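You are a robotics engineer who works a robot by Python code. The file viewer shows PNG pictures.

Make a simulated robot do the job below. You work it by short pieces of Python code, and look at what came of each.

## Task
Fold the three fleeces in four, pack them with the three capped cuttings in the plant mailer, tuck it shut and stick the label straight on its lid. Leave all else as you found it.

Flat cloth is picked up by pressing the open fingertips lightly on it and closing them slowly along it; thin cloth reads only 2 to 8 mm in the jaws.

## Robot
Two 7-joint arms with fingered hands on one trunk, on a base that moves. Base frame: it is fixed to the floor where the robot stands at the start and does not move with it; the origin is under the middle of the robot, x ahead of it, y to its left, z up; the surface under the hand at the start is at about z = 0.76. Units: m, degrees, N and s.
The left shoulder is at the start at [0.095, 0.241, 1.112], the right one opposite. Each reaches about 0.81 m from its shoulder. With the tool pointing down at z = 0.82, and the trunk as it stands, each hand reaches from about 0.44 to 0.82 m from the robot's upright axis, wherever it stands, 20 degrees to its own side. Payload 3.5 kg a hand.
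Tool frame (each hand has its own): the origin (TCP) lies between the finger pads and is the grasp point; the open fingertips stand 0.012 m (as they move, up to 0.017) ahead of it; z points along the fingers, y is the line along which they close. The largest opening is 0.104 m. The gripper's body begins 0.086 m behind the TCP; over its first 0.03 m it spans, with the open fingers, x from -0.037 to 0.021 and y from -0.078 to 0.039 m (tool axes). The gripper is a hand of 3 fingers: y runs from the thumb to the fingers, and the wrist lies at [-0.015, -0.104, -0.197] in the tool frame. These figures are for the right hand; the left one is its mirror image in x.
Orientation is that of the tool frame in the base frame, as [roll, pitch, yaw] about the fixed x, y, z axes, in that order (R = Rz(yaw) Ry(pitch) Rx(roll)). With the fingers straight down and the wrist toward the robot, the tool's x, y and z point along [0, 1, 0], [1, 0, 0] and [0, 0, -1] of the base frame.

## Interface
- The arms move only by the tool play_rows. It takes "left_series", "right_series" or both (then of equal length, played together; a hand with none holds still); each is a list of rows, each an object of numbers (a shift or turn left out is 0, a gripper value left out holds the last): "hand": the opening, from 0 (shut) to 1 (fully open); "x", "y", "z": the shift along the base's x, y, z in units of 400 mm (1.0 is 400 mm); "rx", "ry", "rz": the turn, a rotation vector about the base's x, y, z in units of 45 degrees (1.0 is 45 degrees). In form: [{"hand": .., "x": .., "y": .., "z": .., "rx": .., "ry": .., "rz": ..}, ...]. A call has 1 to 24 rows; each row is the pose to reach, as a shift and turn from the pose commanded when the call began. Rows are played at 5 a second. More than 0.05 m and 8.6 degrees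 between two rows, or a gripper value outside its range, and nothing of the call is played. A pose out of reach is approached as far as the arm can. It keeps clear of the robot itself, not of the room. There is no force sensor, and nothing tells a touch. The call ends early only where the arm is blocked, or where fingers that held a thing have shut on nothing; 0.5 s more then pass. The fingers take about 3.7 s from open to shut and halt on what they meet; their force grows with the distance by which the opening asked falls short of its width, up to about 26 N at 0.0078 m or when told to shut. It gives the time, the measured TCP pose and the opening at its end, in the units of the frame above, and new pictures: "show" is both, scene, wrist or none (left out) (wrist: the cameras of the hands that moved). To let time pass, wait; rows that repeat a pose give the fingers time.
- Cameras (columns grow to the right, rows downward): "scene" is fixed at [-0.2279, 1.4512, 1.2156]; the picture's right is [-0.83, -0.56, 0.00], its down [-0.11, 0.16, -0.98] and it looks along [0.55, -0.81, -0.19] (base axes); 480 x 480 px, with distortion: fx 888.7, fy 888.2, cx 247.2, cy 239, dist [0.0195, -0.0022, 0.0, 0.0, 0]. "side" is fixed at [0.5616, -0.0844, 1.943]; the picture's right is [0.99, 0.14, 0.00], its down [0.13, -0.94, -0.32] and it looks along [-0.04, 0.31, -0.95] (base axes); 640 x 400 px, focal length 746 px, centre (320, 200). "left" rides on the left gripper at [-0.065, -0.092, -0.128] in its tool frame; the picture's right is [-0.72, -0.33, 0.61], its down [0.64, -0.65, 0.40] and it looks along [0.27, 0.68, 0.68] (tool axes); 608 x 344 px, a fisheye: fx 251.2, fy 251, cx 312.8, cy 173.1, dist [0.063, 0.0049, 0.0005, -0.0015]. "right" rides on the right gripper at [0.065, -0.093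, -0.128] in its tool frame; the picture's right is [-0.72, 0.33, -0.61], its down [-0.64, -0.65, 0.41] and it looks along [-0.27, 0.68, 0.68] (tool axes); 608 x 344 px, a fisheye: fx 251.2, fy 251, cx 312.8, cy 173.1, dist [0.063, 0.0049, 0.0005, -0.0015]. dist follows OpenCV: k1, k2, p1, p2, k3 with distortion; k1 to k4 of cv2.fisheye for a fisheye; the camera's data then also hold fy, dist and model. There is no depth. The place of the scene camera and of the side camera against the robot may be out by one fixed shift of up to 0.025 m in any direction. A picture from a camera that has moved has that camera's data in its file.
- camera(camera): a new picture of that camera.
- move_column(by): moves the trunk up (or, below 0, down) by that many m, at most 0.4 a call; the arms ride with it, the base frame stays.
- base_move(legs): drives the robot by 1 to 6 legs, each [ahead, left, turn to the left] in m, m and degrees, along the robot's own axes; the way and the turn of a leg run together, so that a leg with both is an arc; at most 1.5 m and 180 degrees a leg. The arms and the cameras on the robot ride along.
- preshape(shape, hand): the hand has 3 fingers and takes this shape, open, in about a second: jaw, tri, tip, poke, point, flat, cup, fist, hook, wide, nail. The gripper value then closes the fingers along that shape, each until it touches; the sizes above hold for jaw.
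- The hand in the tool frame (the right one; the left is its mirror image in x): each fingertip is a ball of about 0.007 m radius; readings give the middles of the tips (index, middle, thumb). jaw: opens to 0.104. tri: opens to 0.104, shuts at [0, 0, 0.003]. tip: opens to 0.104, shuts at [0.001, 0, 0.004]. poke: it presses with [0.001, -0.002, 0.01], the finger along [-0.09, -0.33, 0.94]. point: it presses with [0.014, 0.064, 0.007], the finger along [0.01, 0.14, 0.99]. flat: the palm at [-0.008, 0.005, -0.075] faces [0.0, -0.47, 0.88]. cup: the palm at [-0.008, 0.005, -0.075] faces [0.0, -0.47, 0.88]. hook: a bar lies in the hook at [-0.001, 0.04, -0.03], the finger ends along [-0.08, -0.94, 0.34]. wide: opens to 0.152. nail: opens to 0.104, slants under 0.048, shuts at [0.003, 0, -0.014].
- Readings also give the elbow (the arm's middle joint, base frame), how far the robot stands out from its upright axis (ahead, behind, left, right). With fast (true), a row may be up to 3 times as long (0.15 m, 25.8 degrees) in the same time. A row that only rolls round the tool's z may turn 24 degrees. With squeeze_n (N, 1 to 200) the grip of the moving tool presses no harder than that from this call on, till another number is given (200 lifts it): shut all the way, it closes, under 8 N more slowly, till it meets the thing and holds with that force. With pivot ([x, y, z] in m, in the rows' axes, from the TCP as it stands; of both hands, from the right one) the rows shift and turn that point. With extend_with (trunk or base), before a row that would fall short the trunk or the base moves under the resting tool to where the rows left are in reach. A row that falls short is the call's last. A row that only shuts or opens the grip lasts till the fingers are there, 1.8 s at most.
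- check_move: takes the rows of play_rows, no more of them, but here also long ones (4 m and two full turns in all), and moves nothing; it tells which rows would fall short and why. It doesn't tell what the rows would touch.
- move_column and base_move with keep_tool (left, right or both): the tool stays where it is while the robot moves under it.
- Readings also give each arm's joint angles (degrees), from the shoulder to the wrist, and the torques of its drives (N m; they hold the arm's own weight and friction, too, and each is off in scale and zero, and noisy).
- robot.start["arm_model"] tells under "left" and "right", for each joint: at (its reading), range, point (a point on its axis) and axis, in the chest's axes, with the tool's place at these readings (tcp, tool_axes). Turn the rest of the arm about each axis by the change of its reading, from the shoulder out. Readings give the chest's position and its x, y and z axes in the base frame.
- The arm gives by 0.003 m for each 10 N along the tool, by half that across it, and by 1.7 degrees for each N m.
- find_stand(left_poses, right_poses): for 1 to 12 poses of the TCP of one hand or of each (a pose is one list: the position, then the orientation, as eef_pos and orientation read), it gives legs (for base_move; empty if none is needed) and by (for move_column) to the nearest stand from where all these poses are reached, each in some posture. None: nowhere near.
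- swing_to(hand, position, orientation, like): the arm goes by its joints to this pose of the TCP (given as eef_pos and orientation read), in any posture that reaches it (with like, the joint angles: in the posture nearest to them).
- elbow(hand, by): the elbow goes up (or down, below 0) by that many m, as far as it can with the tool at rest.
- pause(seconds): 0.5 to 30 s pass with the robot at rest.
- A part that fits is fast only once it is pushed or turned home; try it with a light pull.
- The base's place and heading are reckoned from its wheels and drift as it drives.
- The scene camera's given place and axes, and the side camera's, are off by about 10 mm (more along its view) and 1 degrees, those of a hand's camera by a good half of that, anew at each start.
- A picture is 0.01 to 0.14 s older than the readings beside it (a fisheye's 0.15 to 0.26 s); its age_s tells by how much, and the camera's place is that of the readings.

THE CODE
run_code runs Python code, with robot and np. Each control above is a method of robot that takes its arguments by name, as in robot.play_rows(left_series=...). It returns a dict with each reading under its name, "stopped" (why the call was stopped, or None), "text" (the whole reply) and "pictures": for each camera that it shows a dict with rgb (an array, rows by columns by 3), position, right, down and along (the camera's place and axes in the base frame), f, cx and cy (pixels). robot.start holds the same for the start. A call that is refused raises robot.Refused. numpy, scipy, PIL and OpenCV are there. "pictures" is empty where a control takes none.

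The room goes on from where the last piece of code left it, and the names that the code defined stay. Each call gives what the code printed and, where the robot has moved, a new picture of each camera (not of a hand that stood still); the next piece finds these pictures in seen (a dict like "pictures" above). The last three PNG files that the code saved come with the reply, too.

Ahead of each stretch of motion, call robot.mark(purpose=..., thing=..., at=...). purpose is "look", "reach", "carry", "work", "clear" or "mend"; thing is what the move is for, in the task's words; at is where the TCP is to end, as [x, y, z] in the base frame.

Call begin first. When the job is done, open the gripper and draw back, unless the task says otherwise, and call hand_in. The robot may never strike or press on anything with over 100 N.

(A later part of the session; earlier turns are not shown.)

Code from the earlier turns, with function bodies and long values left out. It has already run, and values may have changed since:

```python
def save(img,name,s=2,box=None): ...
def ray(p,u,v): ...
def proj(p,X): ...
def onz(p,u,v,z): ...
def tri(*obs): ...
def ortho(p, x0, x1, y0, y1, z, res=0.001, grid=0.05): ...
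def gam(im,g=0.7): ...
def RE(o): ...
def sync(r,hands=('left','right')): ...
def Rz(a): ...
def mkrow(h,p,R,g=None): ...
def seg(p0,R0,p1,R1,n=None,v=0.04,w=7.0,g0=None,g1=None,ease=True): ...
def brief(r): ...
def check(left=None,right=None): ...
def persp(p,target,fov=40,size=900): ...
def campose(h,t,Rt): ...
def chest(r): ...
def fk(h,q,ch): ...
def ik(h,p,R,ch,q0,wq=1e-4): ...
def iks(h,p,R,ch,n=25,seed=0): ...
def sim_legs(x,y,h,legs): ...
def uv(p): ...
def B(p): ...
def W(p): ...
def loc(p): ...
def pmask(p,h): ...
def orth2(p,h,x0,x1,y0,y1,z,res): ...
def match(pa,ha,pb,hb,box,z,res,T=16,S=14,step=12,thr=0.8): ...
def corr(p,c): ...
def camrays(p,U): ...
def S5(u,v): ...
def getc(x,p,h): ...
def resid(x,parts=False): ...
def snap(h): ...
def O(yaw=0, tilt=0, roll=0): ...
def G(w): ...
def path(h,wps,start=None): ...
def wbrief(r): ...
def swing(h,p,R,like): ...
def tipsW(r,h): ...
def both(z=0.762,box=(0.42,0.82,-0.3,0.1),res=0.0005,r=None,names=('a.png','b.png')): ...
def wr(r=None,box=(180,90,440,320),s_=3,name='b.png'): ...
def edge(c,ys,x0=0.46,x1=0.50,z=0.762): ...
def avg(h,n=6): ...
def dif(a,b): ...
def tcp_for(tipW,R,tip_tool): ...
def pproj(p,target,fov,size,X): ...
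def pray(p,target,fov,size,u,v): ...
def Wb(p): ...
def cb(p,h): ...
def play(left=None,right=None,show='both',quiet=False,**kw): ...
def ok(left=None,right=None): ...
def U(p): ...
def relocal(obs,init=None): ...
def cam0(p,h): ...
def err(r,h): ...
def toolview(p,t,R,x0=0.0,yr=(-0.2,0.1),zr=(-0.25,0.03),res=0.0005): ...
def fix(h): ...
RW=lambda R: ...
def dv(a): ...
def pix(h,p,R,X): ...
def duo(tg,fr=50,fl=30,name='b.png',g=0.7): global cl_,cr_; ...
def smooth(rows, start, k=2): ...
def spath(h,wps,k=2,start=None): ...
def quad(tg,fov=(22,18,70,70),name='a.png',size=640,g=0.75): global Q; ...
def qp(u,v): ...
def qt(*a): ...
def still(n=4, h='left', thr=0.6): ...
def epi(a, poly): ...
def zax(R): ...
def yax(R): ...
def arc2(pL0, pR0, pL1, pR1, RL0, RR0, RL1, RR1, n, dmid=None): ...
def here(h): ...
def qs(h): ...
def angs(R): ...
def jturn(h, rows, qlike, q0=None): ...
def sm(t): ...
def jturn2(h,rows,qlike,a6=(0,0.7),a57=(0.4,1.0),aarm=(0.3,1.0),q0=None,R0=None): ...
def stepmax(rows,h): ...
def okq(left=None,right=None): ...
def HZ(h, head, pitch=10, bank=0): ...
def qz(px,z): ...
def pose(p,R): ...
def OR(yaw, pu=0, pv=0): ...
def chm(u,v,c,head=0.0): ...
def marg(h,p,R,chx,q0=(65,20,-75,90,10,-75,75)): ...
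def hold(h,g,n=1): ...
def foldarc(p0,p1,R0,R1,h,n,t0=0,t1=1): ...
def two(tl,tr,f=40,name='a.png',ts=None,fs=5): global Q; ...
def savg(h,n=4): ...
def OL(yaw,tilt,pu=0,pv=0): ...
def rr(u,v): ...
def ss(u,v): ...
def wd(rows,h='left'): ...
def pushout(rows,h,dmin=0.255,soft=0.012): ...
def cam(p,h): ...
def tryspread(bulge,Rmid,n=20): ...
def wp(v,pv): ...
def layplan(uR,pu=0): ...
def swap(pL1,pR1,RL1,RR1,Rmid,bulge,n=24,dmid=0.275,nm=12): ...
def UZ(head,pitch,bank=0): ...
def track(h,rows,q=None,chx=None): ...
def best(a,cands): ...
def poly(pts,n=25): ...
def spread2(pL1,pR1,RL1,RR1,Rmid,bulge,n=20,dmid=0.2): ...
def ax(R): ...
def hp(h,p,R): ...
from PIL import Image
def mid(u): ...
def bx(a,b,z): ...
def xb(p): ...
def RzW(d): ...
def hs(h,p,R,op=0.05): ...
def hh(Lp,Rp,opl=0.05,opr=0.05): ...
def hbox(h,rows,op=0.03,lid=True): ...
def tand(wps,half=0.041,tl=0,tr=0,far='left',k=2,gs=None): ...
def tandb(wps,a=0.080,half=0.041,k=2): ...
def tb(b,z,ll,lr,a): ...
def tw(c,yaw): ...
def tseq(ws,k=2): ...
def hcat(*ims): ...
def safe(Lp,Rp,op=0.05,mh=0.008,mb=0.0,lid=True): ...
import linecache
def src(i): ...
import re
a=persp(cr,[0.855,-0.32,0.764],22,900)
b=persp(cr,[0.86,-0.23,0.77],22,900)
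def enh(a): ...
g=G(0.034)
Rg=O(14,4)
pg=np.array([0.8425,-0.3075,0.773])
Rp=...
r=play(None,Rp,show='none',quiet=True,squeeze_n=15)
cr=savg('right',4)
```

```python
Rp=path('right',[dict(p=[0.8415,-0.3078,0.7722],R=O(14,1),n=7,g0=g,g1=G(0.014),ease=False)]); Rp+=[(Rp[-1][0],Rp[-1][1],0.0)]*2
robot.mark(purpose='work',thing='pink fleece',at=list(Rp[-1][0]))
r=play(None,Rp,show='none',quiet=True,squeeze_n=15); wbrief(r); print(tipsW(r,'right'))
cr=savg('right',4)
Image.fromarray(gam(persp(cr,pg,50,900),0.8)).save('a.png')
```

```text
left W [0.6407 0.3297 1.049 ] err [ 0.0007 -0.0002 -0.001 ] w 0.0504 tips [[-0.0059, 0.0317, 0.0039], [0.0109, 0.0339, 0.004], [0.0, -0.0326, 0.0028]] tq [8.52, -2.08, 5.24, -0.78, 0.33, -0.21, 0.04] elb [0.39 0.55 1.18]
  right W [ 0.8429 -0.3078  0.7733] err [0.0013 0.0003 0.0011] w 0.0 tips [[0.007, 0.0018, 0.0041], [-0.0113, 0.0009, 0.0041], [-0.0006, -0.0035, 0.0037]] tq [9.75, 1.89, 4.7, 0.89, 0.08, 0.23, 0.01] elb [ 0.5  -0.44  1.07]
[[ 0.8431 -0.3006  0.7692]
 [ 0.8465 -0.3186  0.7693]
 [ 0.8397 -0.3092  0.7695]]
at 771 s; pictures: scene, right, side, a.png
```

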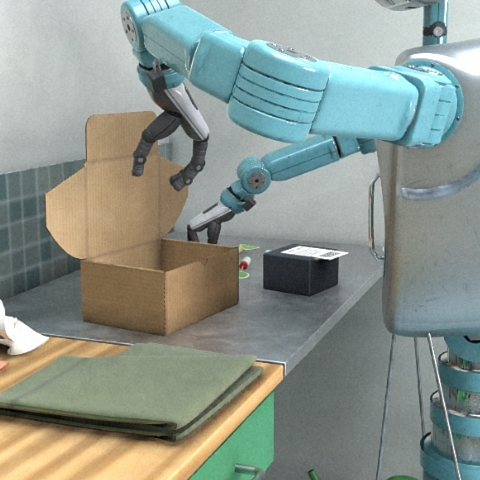

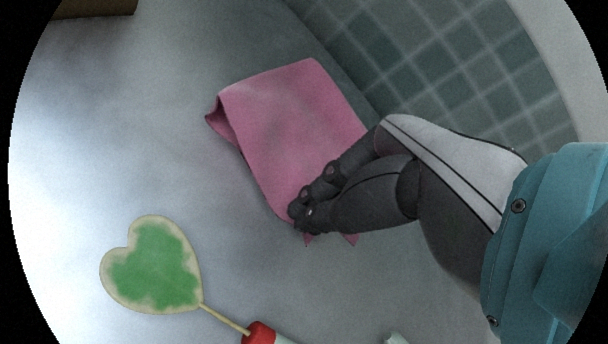

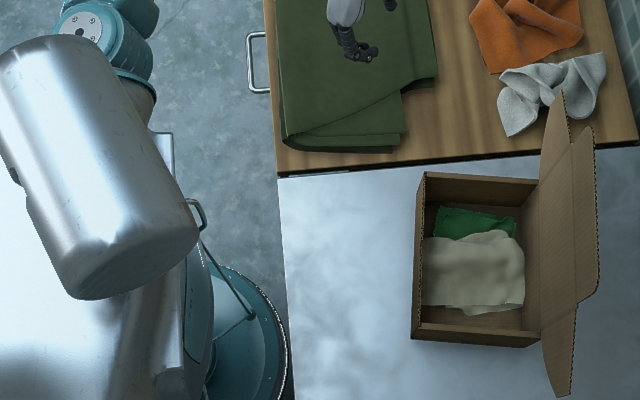

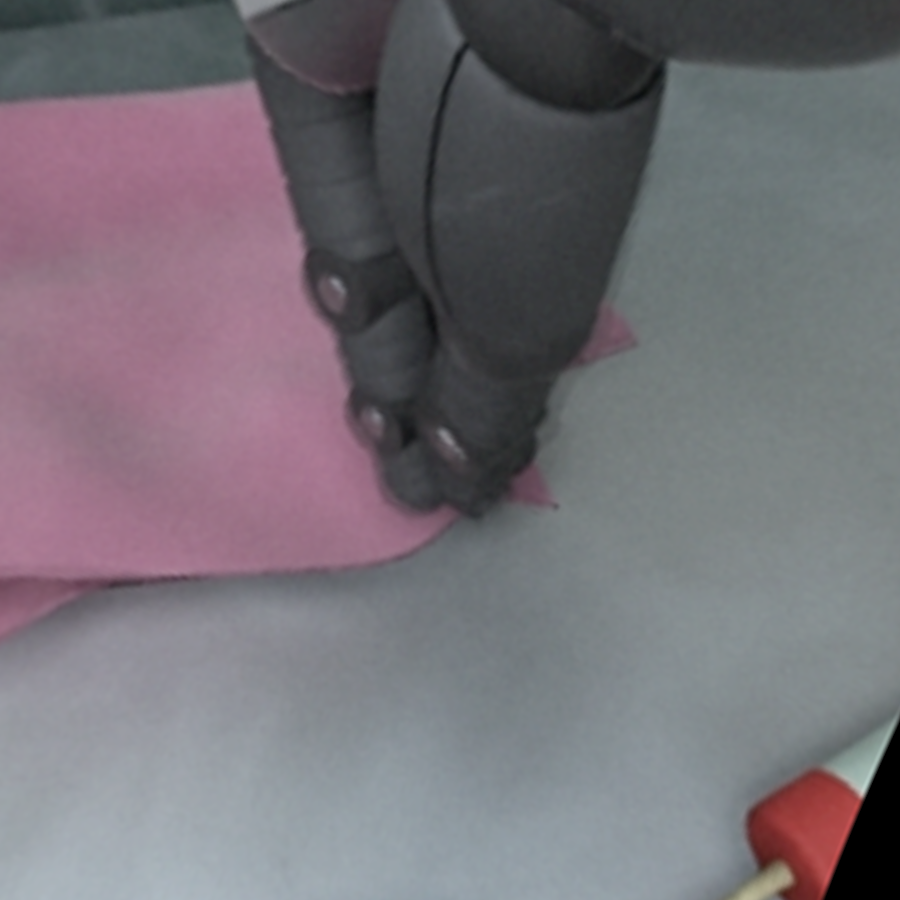

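```python
Rp=path('right',[dict(p=[0.8415,-0.3078,0.795],R=O(14,1),n=3)])
robot.mark(purpose='carry',thing='pink fleece',at=list(Rp[-1][0]))
r=play(None,Rp,show='none',quiet=True); wbrief(r); print(tipsW(r,'right'))
cr=savg('right',4)
Image.fromarray(gam(persp(cr,pg,50,900),0.8)).save('a.png')
```

```text
left W [0.6409 0.3296 1.0491] err [ 0.0009 -0.0002 -0.0009] w 0.0504 tips [[-0.0059, 0.0317, 0.0039], [0.0109, 0.0339, 0.004], [0.0, -0.0326, 0.0028]] tq [8.55, -2.15, 5.28, -0.81, 0.32, -0.21, 0.04] elb [0.39 0.55 1.18]
  right W [ 0.8417 -0.3081  0.7943] err [ 0.0002 -0.0003 -0.0007] w 0.0 tips [[0.0062, 0.0041, 0.0038], [-0.0114, 0.0033, 0.0035], [-0.0017, -0.0042, 0.0033]] tq [11.85, 2.76, 6.28, 1.41, 0.09, 0.41, 0.05] elb [ 0.49 -0.44  1.08]
[[ 0.8443 -0.3011  0.7905]
 [ 0.8476 -0.3184  0.7909]
 [ 0.838  -0.3108  0.7909]]
at 773 s; pictures: scene, right, side, a.png
```

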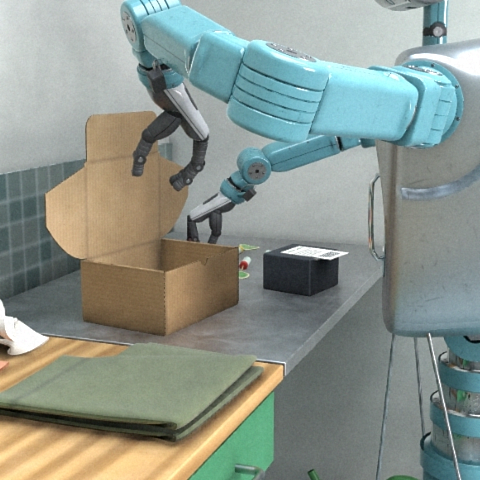

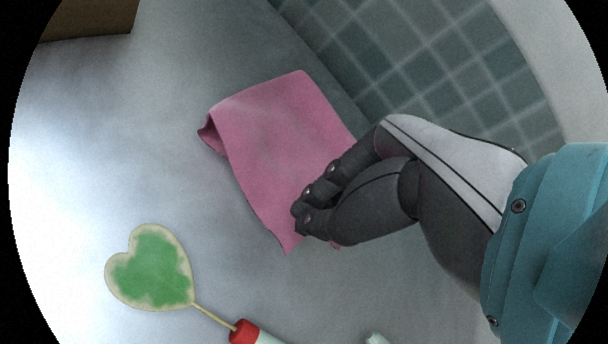

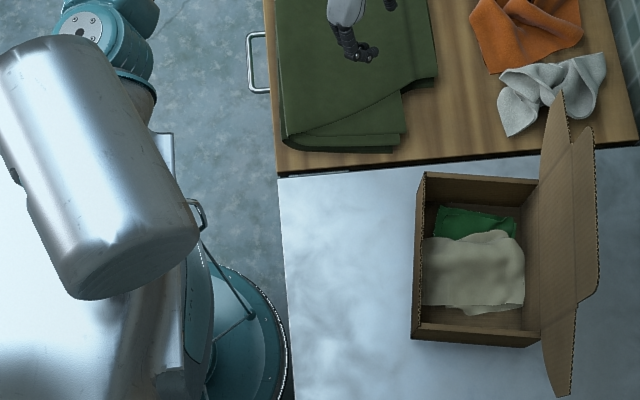

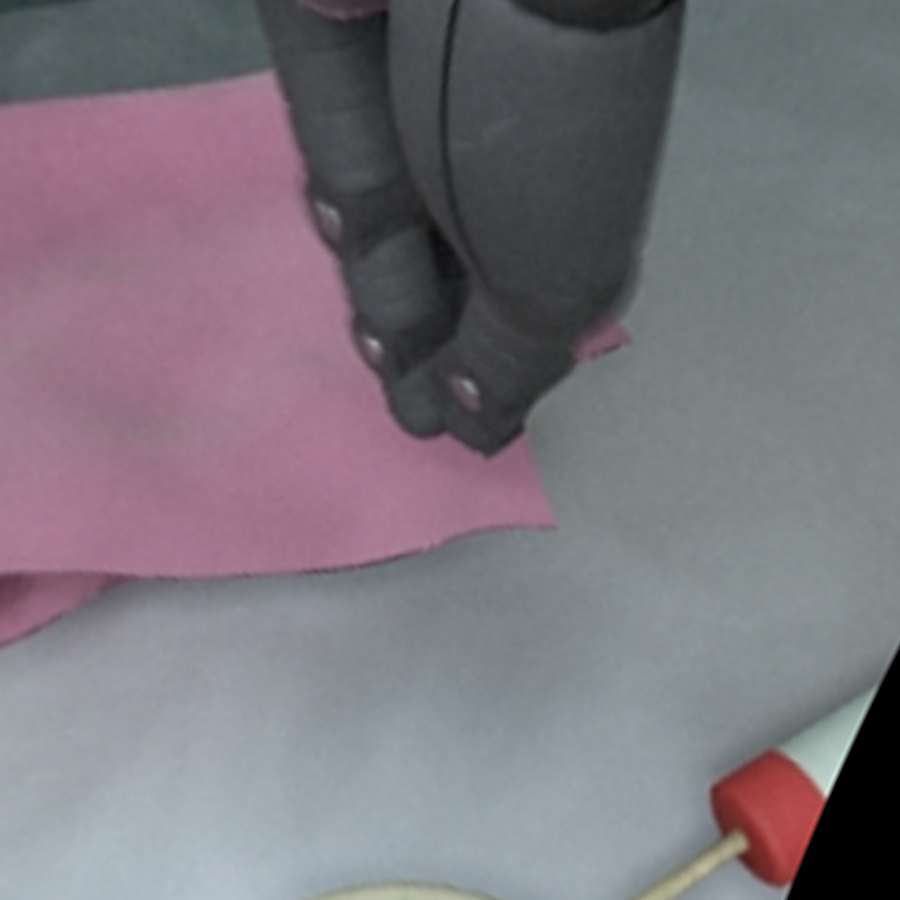

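```python
cr=savg('right',4)
Image.fromarray(gam(ortho(cr,0.79,0.93,-0.39,-0.19,0.763,0.0002,0.01),0.8)).save('a.png')
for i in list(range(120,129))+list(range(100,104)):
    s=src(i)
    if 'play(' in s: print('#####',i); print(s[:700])
```

```text
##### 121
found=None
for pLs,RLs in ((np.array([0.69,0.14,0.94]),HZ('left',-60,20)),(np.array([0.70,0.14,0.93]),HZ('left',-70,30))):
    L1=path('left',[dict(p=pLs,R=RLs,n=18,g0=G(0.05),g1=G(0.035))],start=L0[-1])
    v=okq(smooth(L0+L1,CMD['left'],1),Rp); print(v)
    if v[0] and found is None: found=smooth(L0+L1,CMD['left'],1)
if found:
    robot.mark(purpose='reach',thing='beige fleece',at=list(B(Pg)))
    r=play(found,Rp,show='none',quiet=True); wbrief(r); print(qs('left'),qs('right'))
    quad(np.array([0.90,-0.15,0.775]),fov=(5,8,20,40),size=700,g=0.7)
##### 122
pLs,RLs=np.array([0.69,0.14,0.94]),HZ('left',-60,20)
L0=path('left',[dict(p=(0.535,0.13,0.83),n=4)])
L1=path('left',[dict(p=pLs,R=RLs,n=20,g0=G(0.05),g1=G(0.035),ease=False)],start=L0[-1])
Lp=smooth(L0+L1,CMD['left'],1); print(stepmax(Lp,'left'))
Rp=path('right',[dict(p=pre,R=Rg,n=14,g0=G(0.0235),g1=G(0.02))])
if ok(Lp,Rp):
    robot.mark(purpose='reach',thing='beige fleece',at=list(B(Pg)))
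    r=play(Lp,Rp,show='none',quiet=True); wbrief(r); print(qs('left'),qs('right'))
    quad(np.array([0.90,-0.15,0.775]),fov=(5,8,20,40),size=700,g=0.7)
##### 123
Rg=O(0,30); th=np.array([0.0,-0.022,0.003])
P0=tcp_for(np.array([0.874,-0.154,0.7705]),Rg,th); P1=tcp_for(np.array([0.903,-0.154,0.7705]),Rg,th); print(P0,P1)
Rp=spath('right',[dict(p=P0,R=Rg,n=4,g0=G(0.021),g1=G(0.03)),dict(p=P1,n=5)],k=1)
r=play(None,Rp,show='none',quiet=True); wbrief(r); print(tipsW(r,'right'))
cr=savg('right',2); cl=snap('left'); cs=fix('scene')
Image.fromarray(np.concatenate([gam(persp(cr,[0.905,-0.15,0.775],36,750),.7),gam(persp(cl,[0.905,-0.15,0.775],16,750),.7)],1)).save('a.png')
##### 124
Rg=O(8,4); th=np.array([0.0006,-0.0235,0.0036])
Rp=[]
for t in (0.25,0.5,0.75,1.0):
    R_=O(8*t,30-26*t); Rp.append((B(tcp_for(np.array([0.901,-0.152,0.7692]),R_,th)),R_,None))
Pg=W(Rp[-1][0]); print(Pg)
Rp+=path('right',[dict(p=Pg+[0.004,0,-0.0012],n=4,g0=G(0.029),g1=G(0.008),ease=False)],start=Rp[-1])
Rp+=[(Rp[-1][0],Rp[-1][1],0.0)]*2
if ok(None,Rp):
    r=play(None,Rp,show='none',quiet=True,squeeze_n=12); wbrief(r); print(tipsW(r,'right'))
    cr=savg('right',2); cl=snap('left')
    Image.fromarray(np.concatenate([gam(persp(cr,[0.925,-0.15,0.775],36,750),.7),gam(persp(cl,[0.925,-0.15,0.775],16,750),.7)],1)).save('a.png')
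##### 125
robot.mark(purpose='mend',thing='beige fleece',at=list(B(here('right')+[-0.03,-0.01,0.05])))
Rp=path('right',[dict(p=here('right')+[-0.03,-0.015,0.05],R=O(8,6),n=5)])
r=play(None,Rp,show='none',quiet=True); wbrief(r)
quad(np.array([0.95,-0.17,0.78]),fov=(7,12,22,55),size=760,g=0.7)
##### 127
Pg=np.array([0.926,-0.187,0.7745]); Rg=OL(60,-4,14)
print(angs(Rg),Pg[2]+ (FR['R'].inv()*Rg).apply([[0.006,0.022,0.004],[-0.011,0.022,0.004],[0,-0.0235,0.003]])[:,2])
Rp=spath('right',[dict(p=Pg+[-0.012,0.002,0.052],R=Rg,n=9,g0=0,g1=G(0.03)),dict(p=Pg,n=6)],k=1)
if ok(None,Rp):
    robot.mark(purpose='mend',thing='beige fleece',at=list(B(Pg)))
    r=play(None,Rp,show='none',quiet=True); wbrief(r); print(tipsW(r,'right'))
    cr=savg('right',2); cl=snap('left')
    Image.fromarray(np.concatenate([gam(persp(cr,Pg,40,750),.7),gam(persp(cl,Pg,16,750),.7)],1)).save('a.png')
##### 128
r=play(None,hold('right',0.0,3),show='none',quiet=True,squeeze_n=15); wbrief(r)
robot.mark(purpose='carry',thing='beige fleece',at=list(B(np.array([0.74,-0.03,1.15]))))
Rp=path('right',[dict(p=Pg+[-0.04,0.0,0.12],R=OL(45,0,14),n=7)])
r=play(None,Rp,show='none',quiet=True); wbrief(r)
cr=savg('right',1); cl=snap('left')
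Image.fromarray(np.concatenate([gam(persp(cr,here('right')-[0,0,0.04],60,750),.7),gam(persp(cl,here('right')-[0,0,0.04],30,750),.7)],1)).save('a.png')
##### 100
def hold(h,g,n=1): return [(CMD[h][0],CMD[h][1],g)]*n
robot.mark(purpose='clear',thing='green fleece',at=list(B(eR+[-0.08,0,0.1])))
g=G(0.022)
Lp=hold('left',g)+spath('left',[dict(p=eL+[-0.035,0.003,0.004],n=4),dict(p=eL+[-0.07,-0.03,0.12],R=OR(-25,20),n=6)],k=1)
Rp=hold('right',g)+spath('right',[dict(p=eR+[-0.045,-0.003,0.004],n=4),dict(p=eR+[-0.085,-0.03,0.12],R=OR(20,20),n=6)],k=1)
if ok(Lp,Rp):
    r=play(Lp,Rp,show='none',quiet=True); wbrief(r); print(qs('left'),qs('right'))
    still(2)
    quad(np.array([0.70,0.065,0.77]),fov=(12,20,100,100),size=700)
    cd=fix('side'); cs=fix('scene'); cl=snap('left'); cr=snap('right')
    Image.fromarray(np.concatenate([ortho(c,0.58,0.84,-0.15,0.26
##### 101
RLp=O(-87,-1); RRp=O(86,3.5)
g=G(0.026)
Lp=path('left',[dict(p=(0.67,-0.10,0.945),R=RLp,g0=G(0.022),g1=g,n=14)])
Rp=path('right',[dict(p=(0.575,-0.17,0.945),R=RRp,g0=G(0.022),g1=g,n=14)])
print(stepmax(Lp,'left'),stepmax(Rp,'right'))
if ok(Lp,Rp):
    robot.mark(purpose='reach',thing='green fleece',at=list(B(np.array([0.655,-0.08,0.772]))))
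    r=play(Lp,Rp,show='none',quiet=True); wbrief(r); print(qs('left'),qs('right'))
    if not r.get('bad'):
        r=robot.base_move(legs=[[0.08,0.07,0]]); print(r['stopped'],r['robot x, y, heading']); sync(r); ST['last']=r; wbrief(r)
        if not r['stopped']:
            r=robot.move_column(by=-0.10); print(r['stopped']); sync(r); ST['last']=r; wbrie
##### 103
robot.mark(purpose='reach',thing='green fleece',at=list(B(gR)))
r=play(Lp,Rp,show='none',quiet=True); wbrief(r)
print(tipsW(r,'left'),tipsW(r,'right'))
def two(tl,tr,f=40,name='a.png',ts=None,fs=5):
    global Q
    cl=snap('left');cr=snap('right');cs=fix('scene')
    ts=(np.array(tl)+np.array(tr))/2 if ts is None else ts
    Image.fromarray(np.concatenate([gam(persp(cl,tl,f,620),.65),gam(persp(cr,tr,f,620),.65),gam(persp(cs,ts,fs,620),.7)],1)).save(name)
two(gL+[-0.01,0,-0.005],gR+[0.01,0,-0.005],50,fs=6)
at 773 s; pictures: a.png
```

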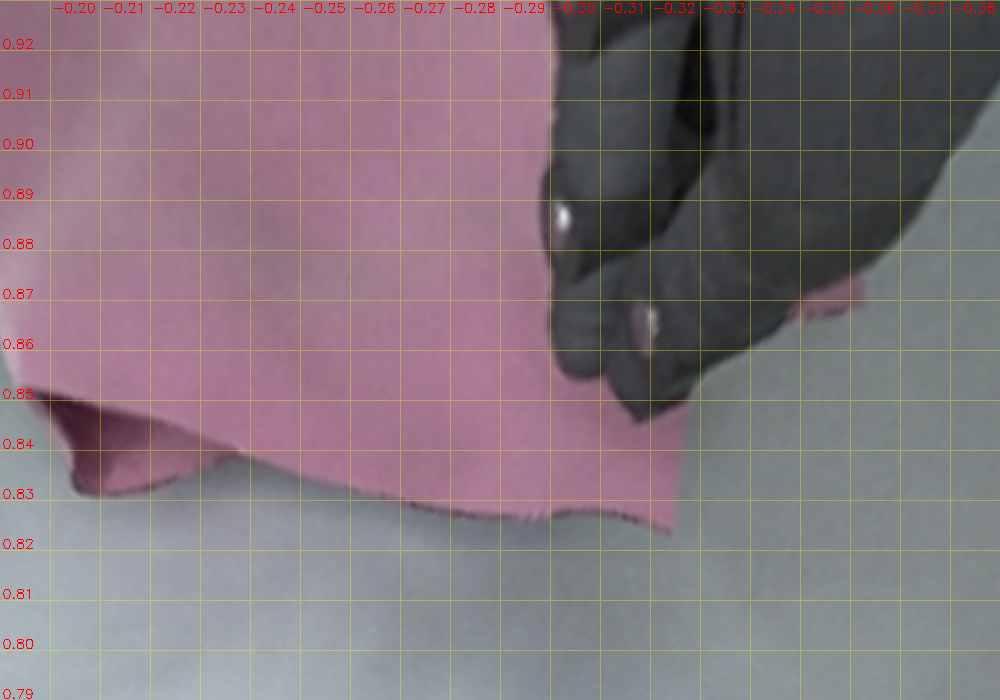

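```python
g=G(0.032); Rg=O(34,1); pg=np.array([0.851,-0.3005,0.772])
Rp=path('right',[dict(p=pg+[0,0,0.02],R=Rg,n=5,g0=G(0.008),g1=g,ease=False),dict(p=pg,R=Rg,n=4,g1=g)])
safe(None,Rp)
robot.mark(purpose='mend',thing='pink fleece',at=list(B(pg)))
r=play(None,Rp,show='none',quiet=True,squeeze_n=15); wbrief(r); print(tipsW(r,'right'))
cr=savg('right',4)
Image.fromarray(gam(persp(cr,pg,50,900),0.8)).save('a.png')
```

```text
ok (True, '') hh 9 box 0.109
  left W [0.6405 0.3298 1.049 ] err [ 0.0005 -0.0001 -0.001 ] w 0.0504 tips [[-0.0059, 0.0317, 0.0039], [0.0109, 0.0339, 0.004], [0.0, -0.0326, 0.0028]] tq [7.95, -2.11, 5.19, -0.81, 0.31, -0.21, 0.04] elb [0.39 0.55 1.18]
  right W [ 0.852  -0.2995  0.7746] err [0.0008 0.0012 0.0026] w 0.0321 tips [[0.006, 0.0221, 0.0042], [-0.011, 0.0231, 0.0031], [-0.0012, -0.025, 0.0031]] tq [8.56, 3.42, 3.22, 1.24, 0.02, -0.14, -0.02] elb [ 0.51 -0.42  1.06]
[[ 0.8671 -0.2822  0.771 ]
 [ 0.8774 -0.2958  0.7721]
 [ 0.832  -0.3144  0.7709]]
at 775 s; pictures: scene, right, side, a.png
```

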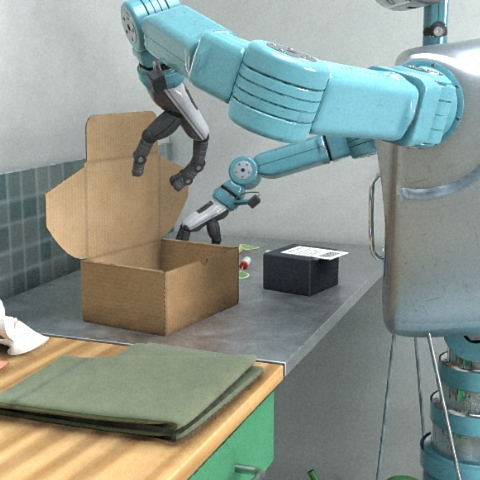

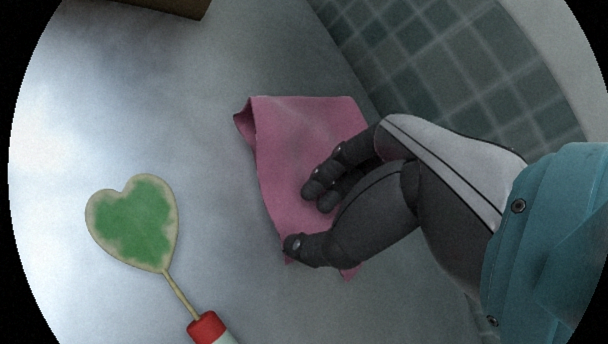

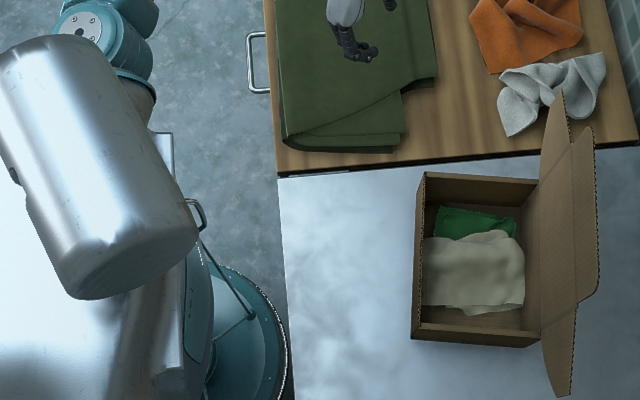

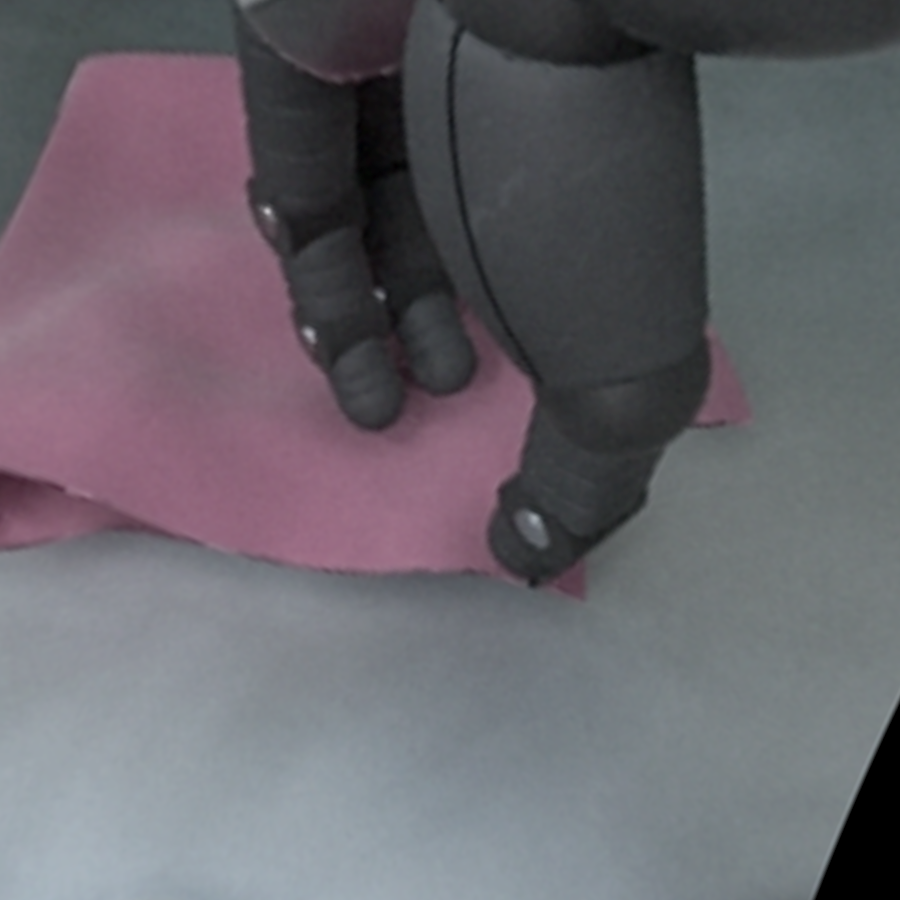

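```python
d=np.array([np.cos(np.radians(34)),np.sin(np.radians(34)),0])
Rp=path('right',[dict(p=pg-0.010*d-[0,0,0.0005],R=O(34,-1),n=7,g0=g,g1=G(0.012),ease=False)])
robot.mark(purpose='work',thing='pink fleece',at=list(Rp[-1][0]))
r=play(None,Rp,show='none',quiet=True,squeeze_n=15); wbrief(r); print(tipsW(r,'right'))
cr=savg('right',4)
Image.fromarray(gam(persp(cr,pg,50,900),0.8)).save('a.png')
```

```text
left W [0.6405 0.3299 1.0489] err [ 0.0005  0.     -0.0011] w 0.0504 tips [[-0.0059, 0.0317, 0.0039], [0.0109, 0.0339, 0.004], [0.0, -0.0326, 0.0028]] tq [8.56, -2.15, 5.28, -0.85, 0.34, -0.2, 0.03] elb [0.39 0.55 1.18]
  right W [ 0.8448 -0.3056  0.7736] err [0.0019 0.001  0.0021] w 0.0127 tips [[0.0054, 0.0071, 0.0027], [-0.012, 0.0126, 0.0016], [0.0005, -0.0034, -0.0001]] tq [8.79, 3.13, 3.62, 0.32, 0.08, -0.35, -0.12] elb [ 0.51 -0.42  1.06]
[[ 0.8477 -0.2971  0.7708]
 [ 0.862  -0.3085  0.7719]
 [ 0.8417 -0.3071  0.7737]]
at 777 s; pictures: scene, right, side, a.png
```

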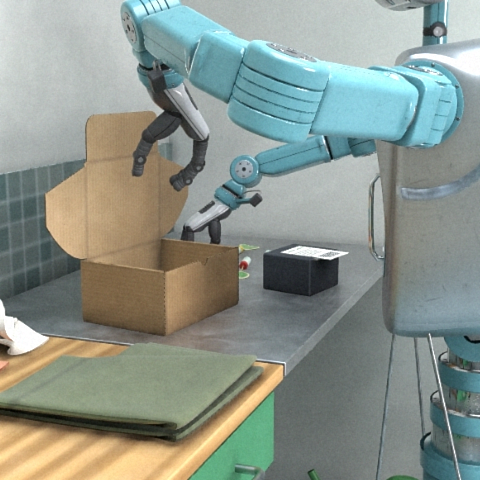

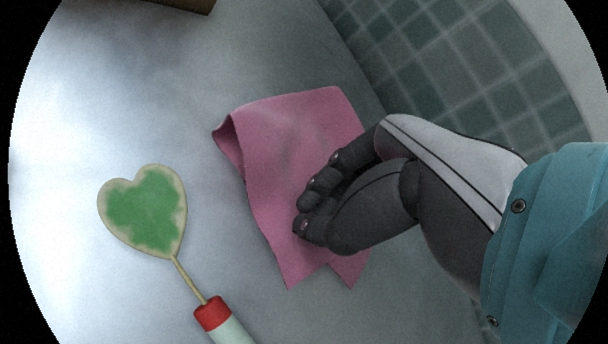

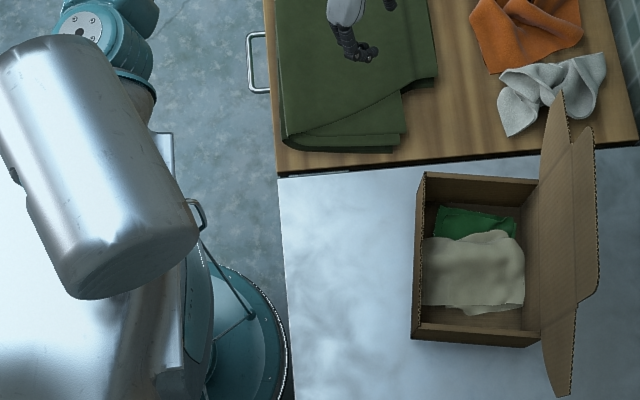

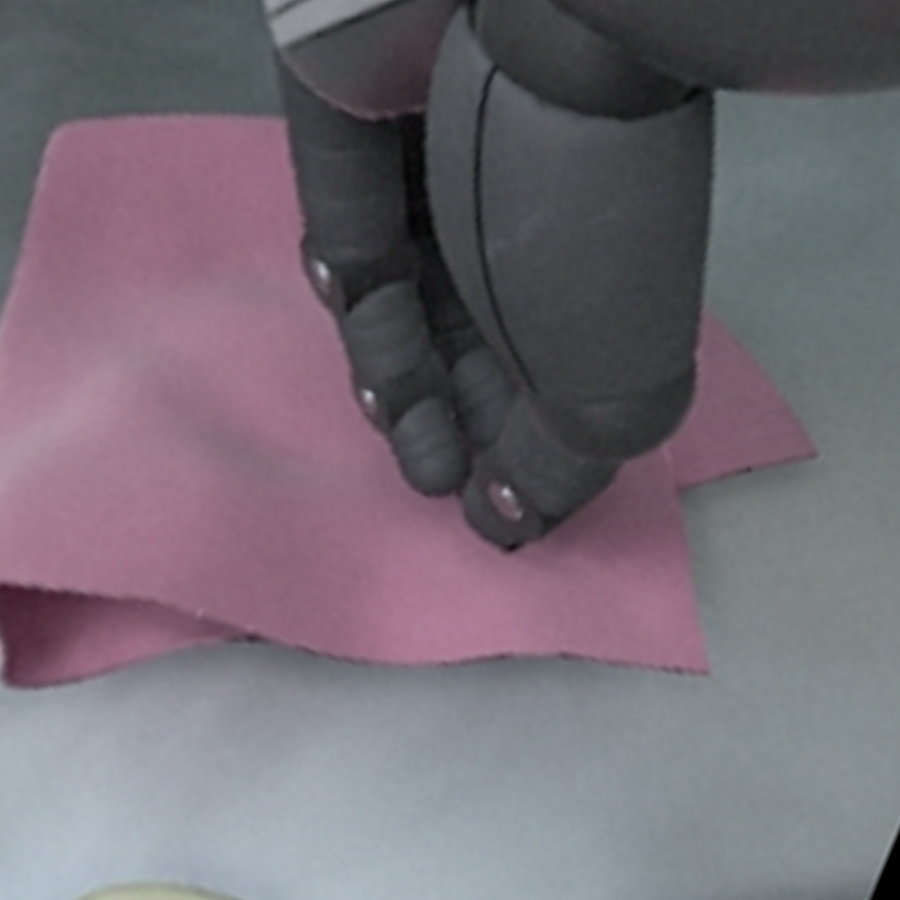

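```python
cr=savg('right',4)
Image.fromarray(gam(ortho(cr,0.77,0.91,-0.39,-0.19,0.763,0.0002,0.01),0.8)).save('a.png')
```

```text
at 777 s; pictures: a.png
```

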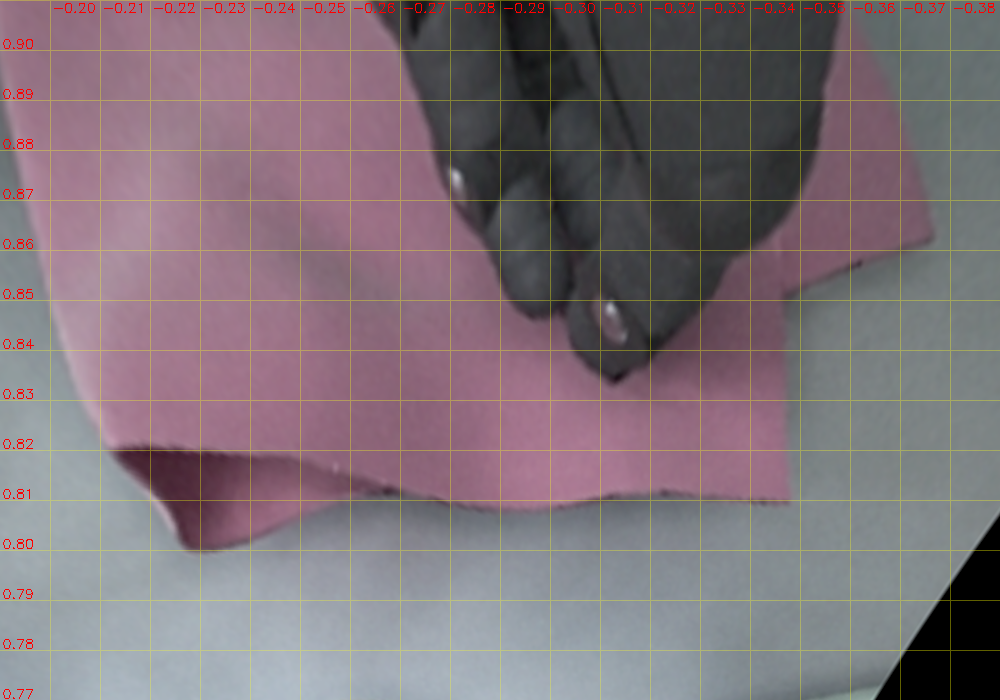

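```python
g=G(0.045); Rg=O(4,2); pg=np.array([0.8325,-0.3265,0.770]); p0=here('right')
Rp=spath('right',[dict(p=p0+[0,0,0.018],R=O(30,0),n=2),dict(p=pg+[0,0,0.022],R=Rg,n=6,g0=G(0.014),g1=g),dict(p=pg,R=Rg,n=4,g1=g,ease=True)],k=1)
safe(None,Rp); print(stepmax(Rp,'right'))
robot.mark(purpose='mend',thing='pink fleece',at=list(B(pg)))
r=play(None,Rp,show='none',quiet=True,squeeze_n=15); wbrief(r); print(tipsW(r,'right'))
cr=savg('right',4)
Image.fromarray(gam(persp(cr,pg,50,900),0.8)).save('a.png')
```

```text
ok (True, '') hh 9 box 0.108
(4.3, np.float64(0.009))
  left W [0.6402 0.33   1.0487] err [ 0.0002  0.     -0.0013] w 0.0504 tips [[-0.0059, 0.0317, 0.0039], [0.0109, 0.0339, 0.004], [0.0, -0.0326, 0.0028]] tq [8.84, -2.12, 5.5, -0.78, 0.39, -0.14, 0.06] elb [0.39 0.55 1.18]
  right W [ 0.834  -0.3265  0.7734] err [0.0015 0.0003 0.0034] w 0.0449 tips [[0.006, 0.0289, 0.0036], [-0.0106, 0.0289, 0.0039], [-0.0004, -0.0312, 0.0029]] tq [7.82, 2.47, 2.76, 1.04, 0.24, -0.28, -0.06] elb [ 0.48 -0.45  1.07]
[[ 0.8626 -0.3186  0.7711]
 [ 0.8637 -0.3351  0.7708]
 [ 0.8031 -0.329   0.7691]]
at 780 s; pictures: scene, right, side, a.png
```

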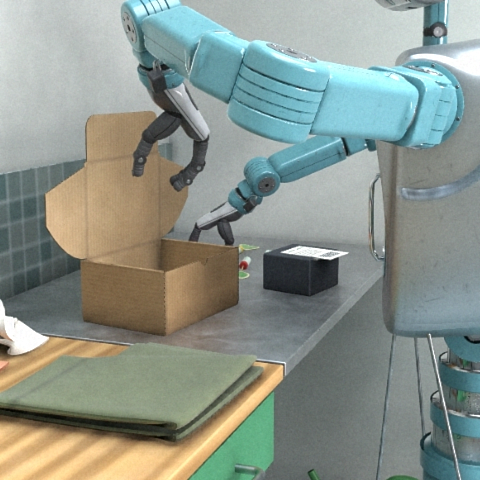

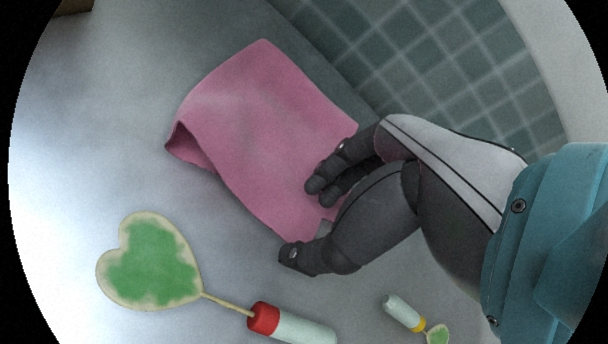

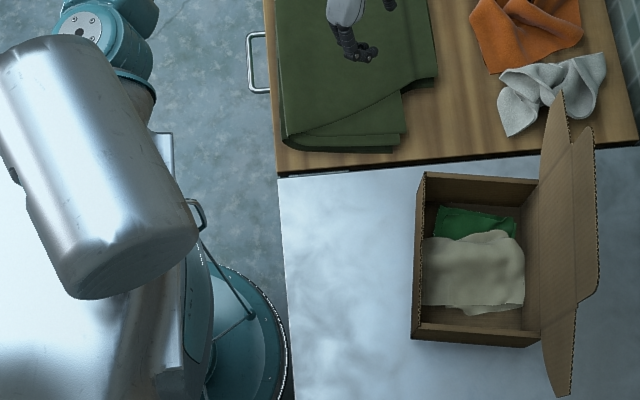

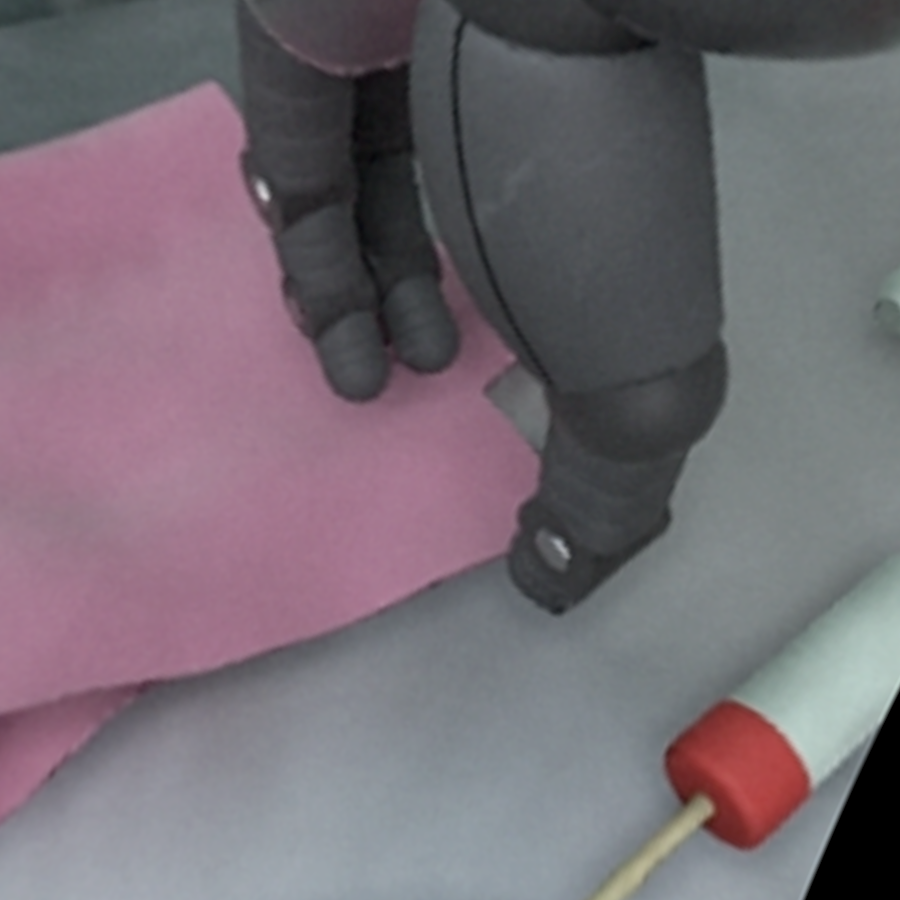

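```python
Rp=path('right',[dict(p=pg+[-0.001,0,-0.0005],R=O(4,0.5),n=2,g0=g,g1=G(0.041),ease=False),dict(p=pg+[-0.005,0,-0.0005],R=O(4,0.5),n=7,g0=G(0.041),g1=G(0.017),ease=False)])
robot.mark(purpose='work',thing='pink fleece',at=list(Rp[-1][0]))
r=play(None,Rp,show='none',quiet=True,squeeze_n=15); wbrief(r); print(tipsW(r,'right'))
cr=savg('right',4)
Image.fromarray(gam(persp(cr,pg,50,900),0.8)).save('a.png')
```

```text
left W [0.6404 0.3299 1.0492] err [ 0.0004  0.     -0.0008] w 0.0504 tips [[-0.0059, 0.0317, 0.0039], [0.0109, 0.0339, 0.004], [0.0, -0.0326, 0.0028]] tq [8.15, -2.12, 5.26, -0.78, 0.31, -0.23, 0.03] elb [0.39 0.55 1.18]
  right W [ 0.8295 -0.326   0.7728] err [0.0019 0.0009 0.0033] w 0.0152 tips [[0.0054, 0.0095, 0.0022], [-0.0115, 0.0121, 0.0024], [0.0008, -0.005, -0.0001]] tq [7.58, 1.85, 3.25, 0.65, 0.31, -0.59, -0.11] elb [ 0.48 -0.45  1.08]
[[ 0.8387 -0.32    0.7708]
 [ 0.8424 -0.3366  0.7707]
 [ 0.8245 -0.3255  0.7728]]
at 783 s; pictures: scene, right, side, a.png
```

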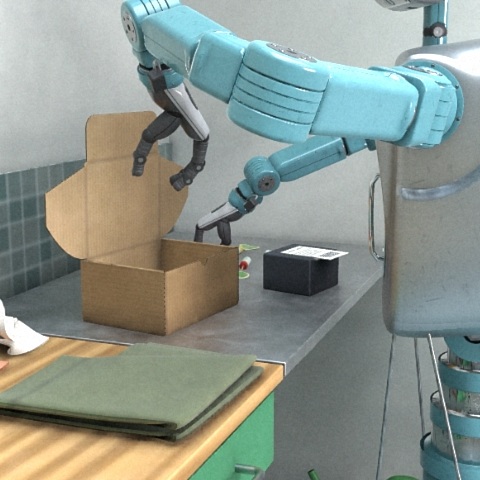

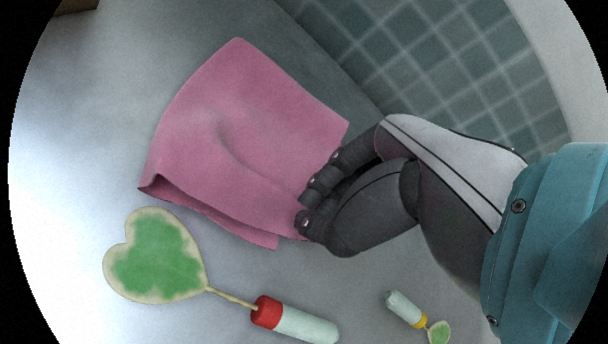

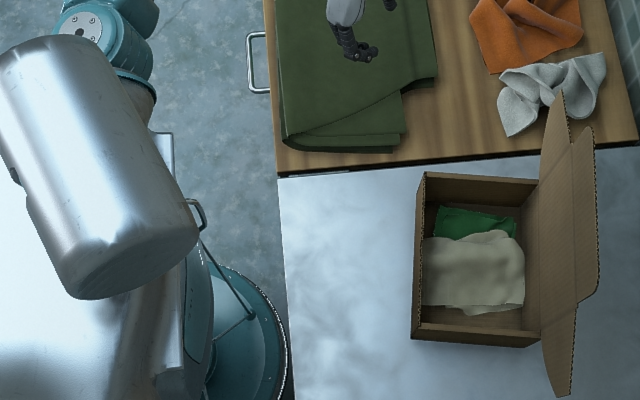

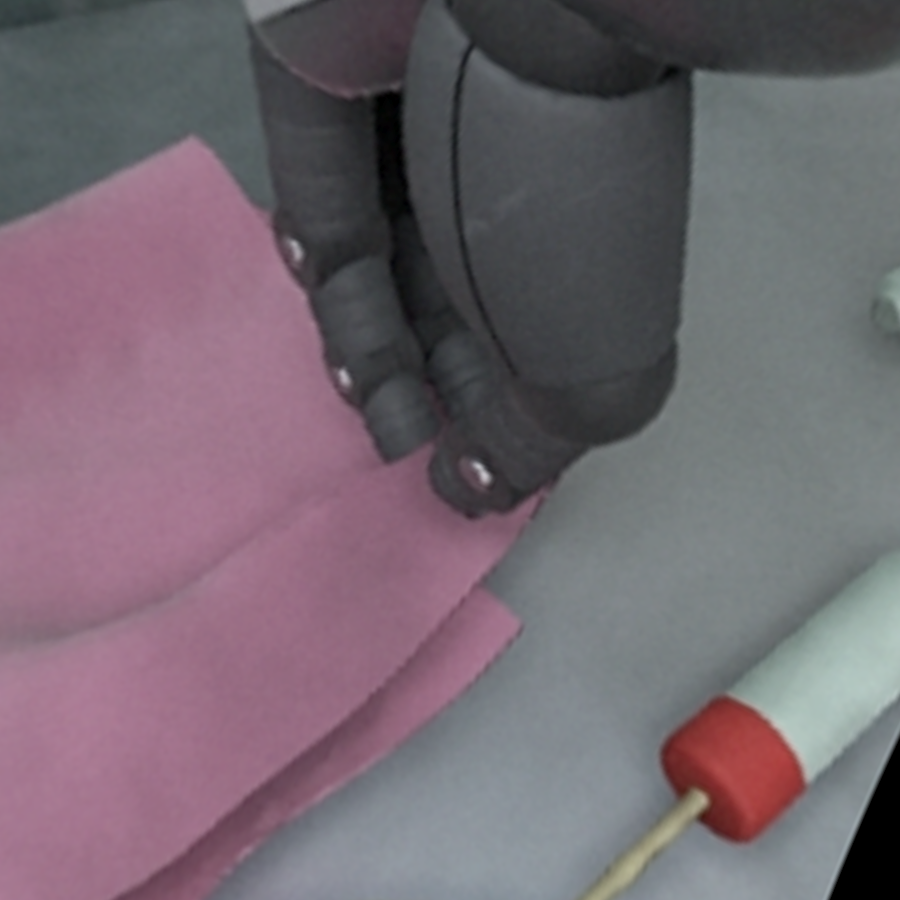

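```python
p0=here('right')
Rp=path('right',[dict(p=p0+[0,0,0.0008],R=O(4,0.5),n=2,g0=0.0,g1=0.0)])
r=play(None,Rp,show='none',quiet=True,squeeze_n=15); wbrief(r)
Rp=path('right',[dict(p=p0+[0.004,0,0.035],R=O(4,0.5),n=4)])
robot.mark(purpose='carry',thing='pink fleece',at=list(Rp[-1][0]))
r=play(None,Rp,show='none',quiet=True); wbrief(r)
cr=savg('right',4)
Image.fromarray(gam(persp(cr,here('right')-[0,0,0.01],55,900),0.8)).save('a.png')
```

```text
left W [0.6404 0.3298 1.0492] err [ 0.0004 -0.0001 -0.0008] w 0.0504 tips [[-0.0059, 0.0317, 0.0039], [0.0109, 0.0339, 0.004], [0.0, -0.0326, 0.0028]] tq [8.28, -2.17, 5.2, -0.8, 0.3, -0.23, 0.05] elb [0.39 0.55 1.18]
  right W [ 0.8295 -0.3263  0.7737] err [0.002  0.0006 0.0034] w 0.0074 tips [[0.0066, 0.0091, 0.0027], [-0.0112, 0.0064, 0.0019], [0.0013, -0.0045, 0.0005]] tq [7.36, 2.23, 2.94, 0.97, 0.35, -0.45, -0.05] elb [ 0.48 -0.45  1.08]
  left W [0.6408 0.3295 1.0491] err [ 0.0009 -0.0003 -0.0009] w 0.0504 tips [[-0.0059, 0.0317, 0.0039], [0.0109, 0.0339, 0.004], [0.0, -0.0326, 0.0028]] tq [8.02, -2.09, 5.25, -0.76, 0.31, -0.22, 0.03] elb [0.39 0.55 1.18]
  right W [ 0.832  -0.3267  0.8031] err [ 0.0006 -0.     -0.0014] w 0.0057 tips [[0.0059, 0.0082, 0.003], [-0.0108, 0.0056, 0.0019], [0.0013, -0.0045, 0.0005]] tq [11.37, 2.81, 6.24, 1.12, -0.12, 0.28, 0.05] elb [ 0.48 -0.45  1.09]
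at 785 s; pictures: scene, right, side, a.png
```

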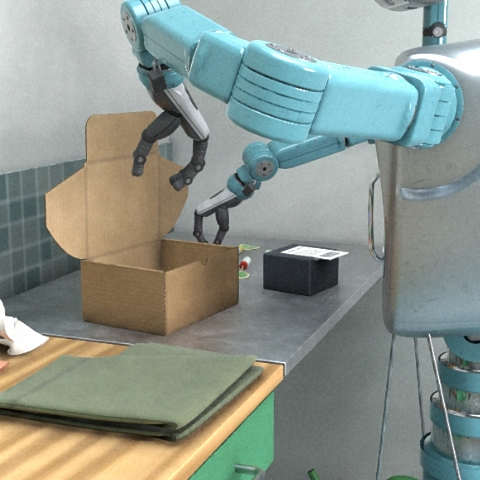

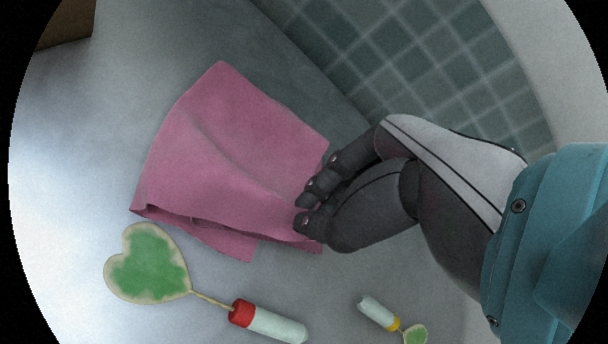

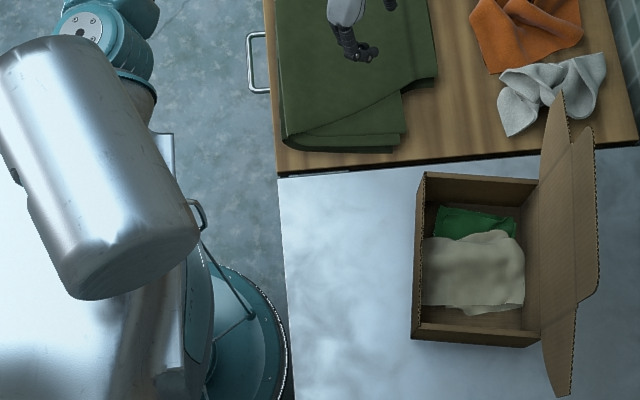

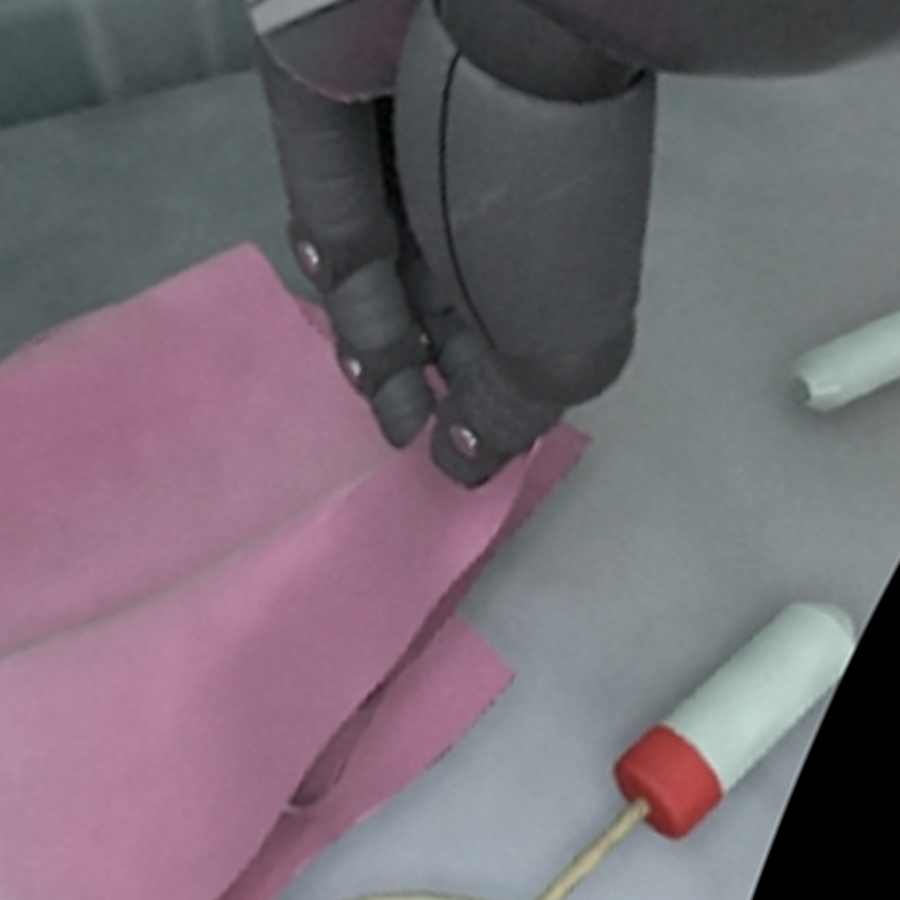

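```python
Rp=spath('right',[dict(p=[0.865,-0.322,0.87],R=O(3,5),n=4),dict(p=[0.885,-0.315,0.98],R=O(0,12),n=6,ease=True)])
safe(None,Rp)
robot.mark(purpose='carry',thing='pink fleece',at=list(B([0.74,-0.13,1.25])))
r=play(None,Rp,show='none',quiet=True); wbrief(r)
quad(here('right')-[0,0,0.1],fov=(12,16,50,90),g=0.8)
```

```text
ok (True, '') hh 9 box 0.079
  left W [0.6408 0.3297 1.049 ] err [ 0.0008 -0.0001 -0.001 ] w 0.0504 tips [[-0.0059, 0.0317, 0.0039], [0.0109, 0.0339, 0.004], [0.0, -0.0326, 0.0028]] tq [8.26, -2.11, 5.23, -0.82, 0.33, -0.22, 0.03] elb [0.39 0.55 1.18]
  right W [ 0.8857 -0.3152  0.9794] err [ 0.0007 -0.0001 -0.0006] w 0.0057 tips [[0.0059, 0.0082, 0.003], [-0.0108, 0.0056, 0.0019], [0.0013, -0.0045, 0.0005]] tq [12.11, 0.26, 6.89, 0.97, -0.28, 0.51, 0.14] elb [ 0.49 -0.45  1.14]
at 788 s; pictures: scene, right, side, a.png
```

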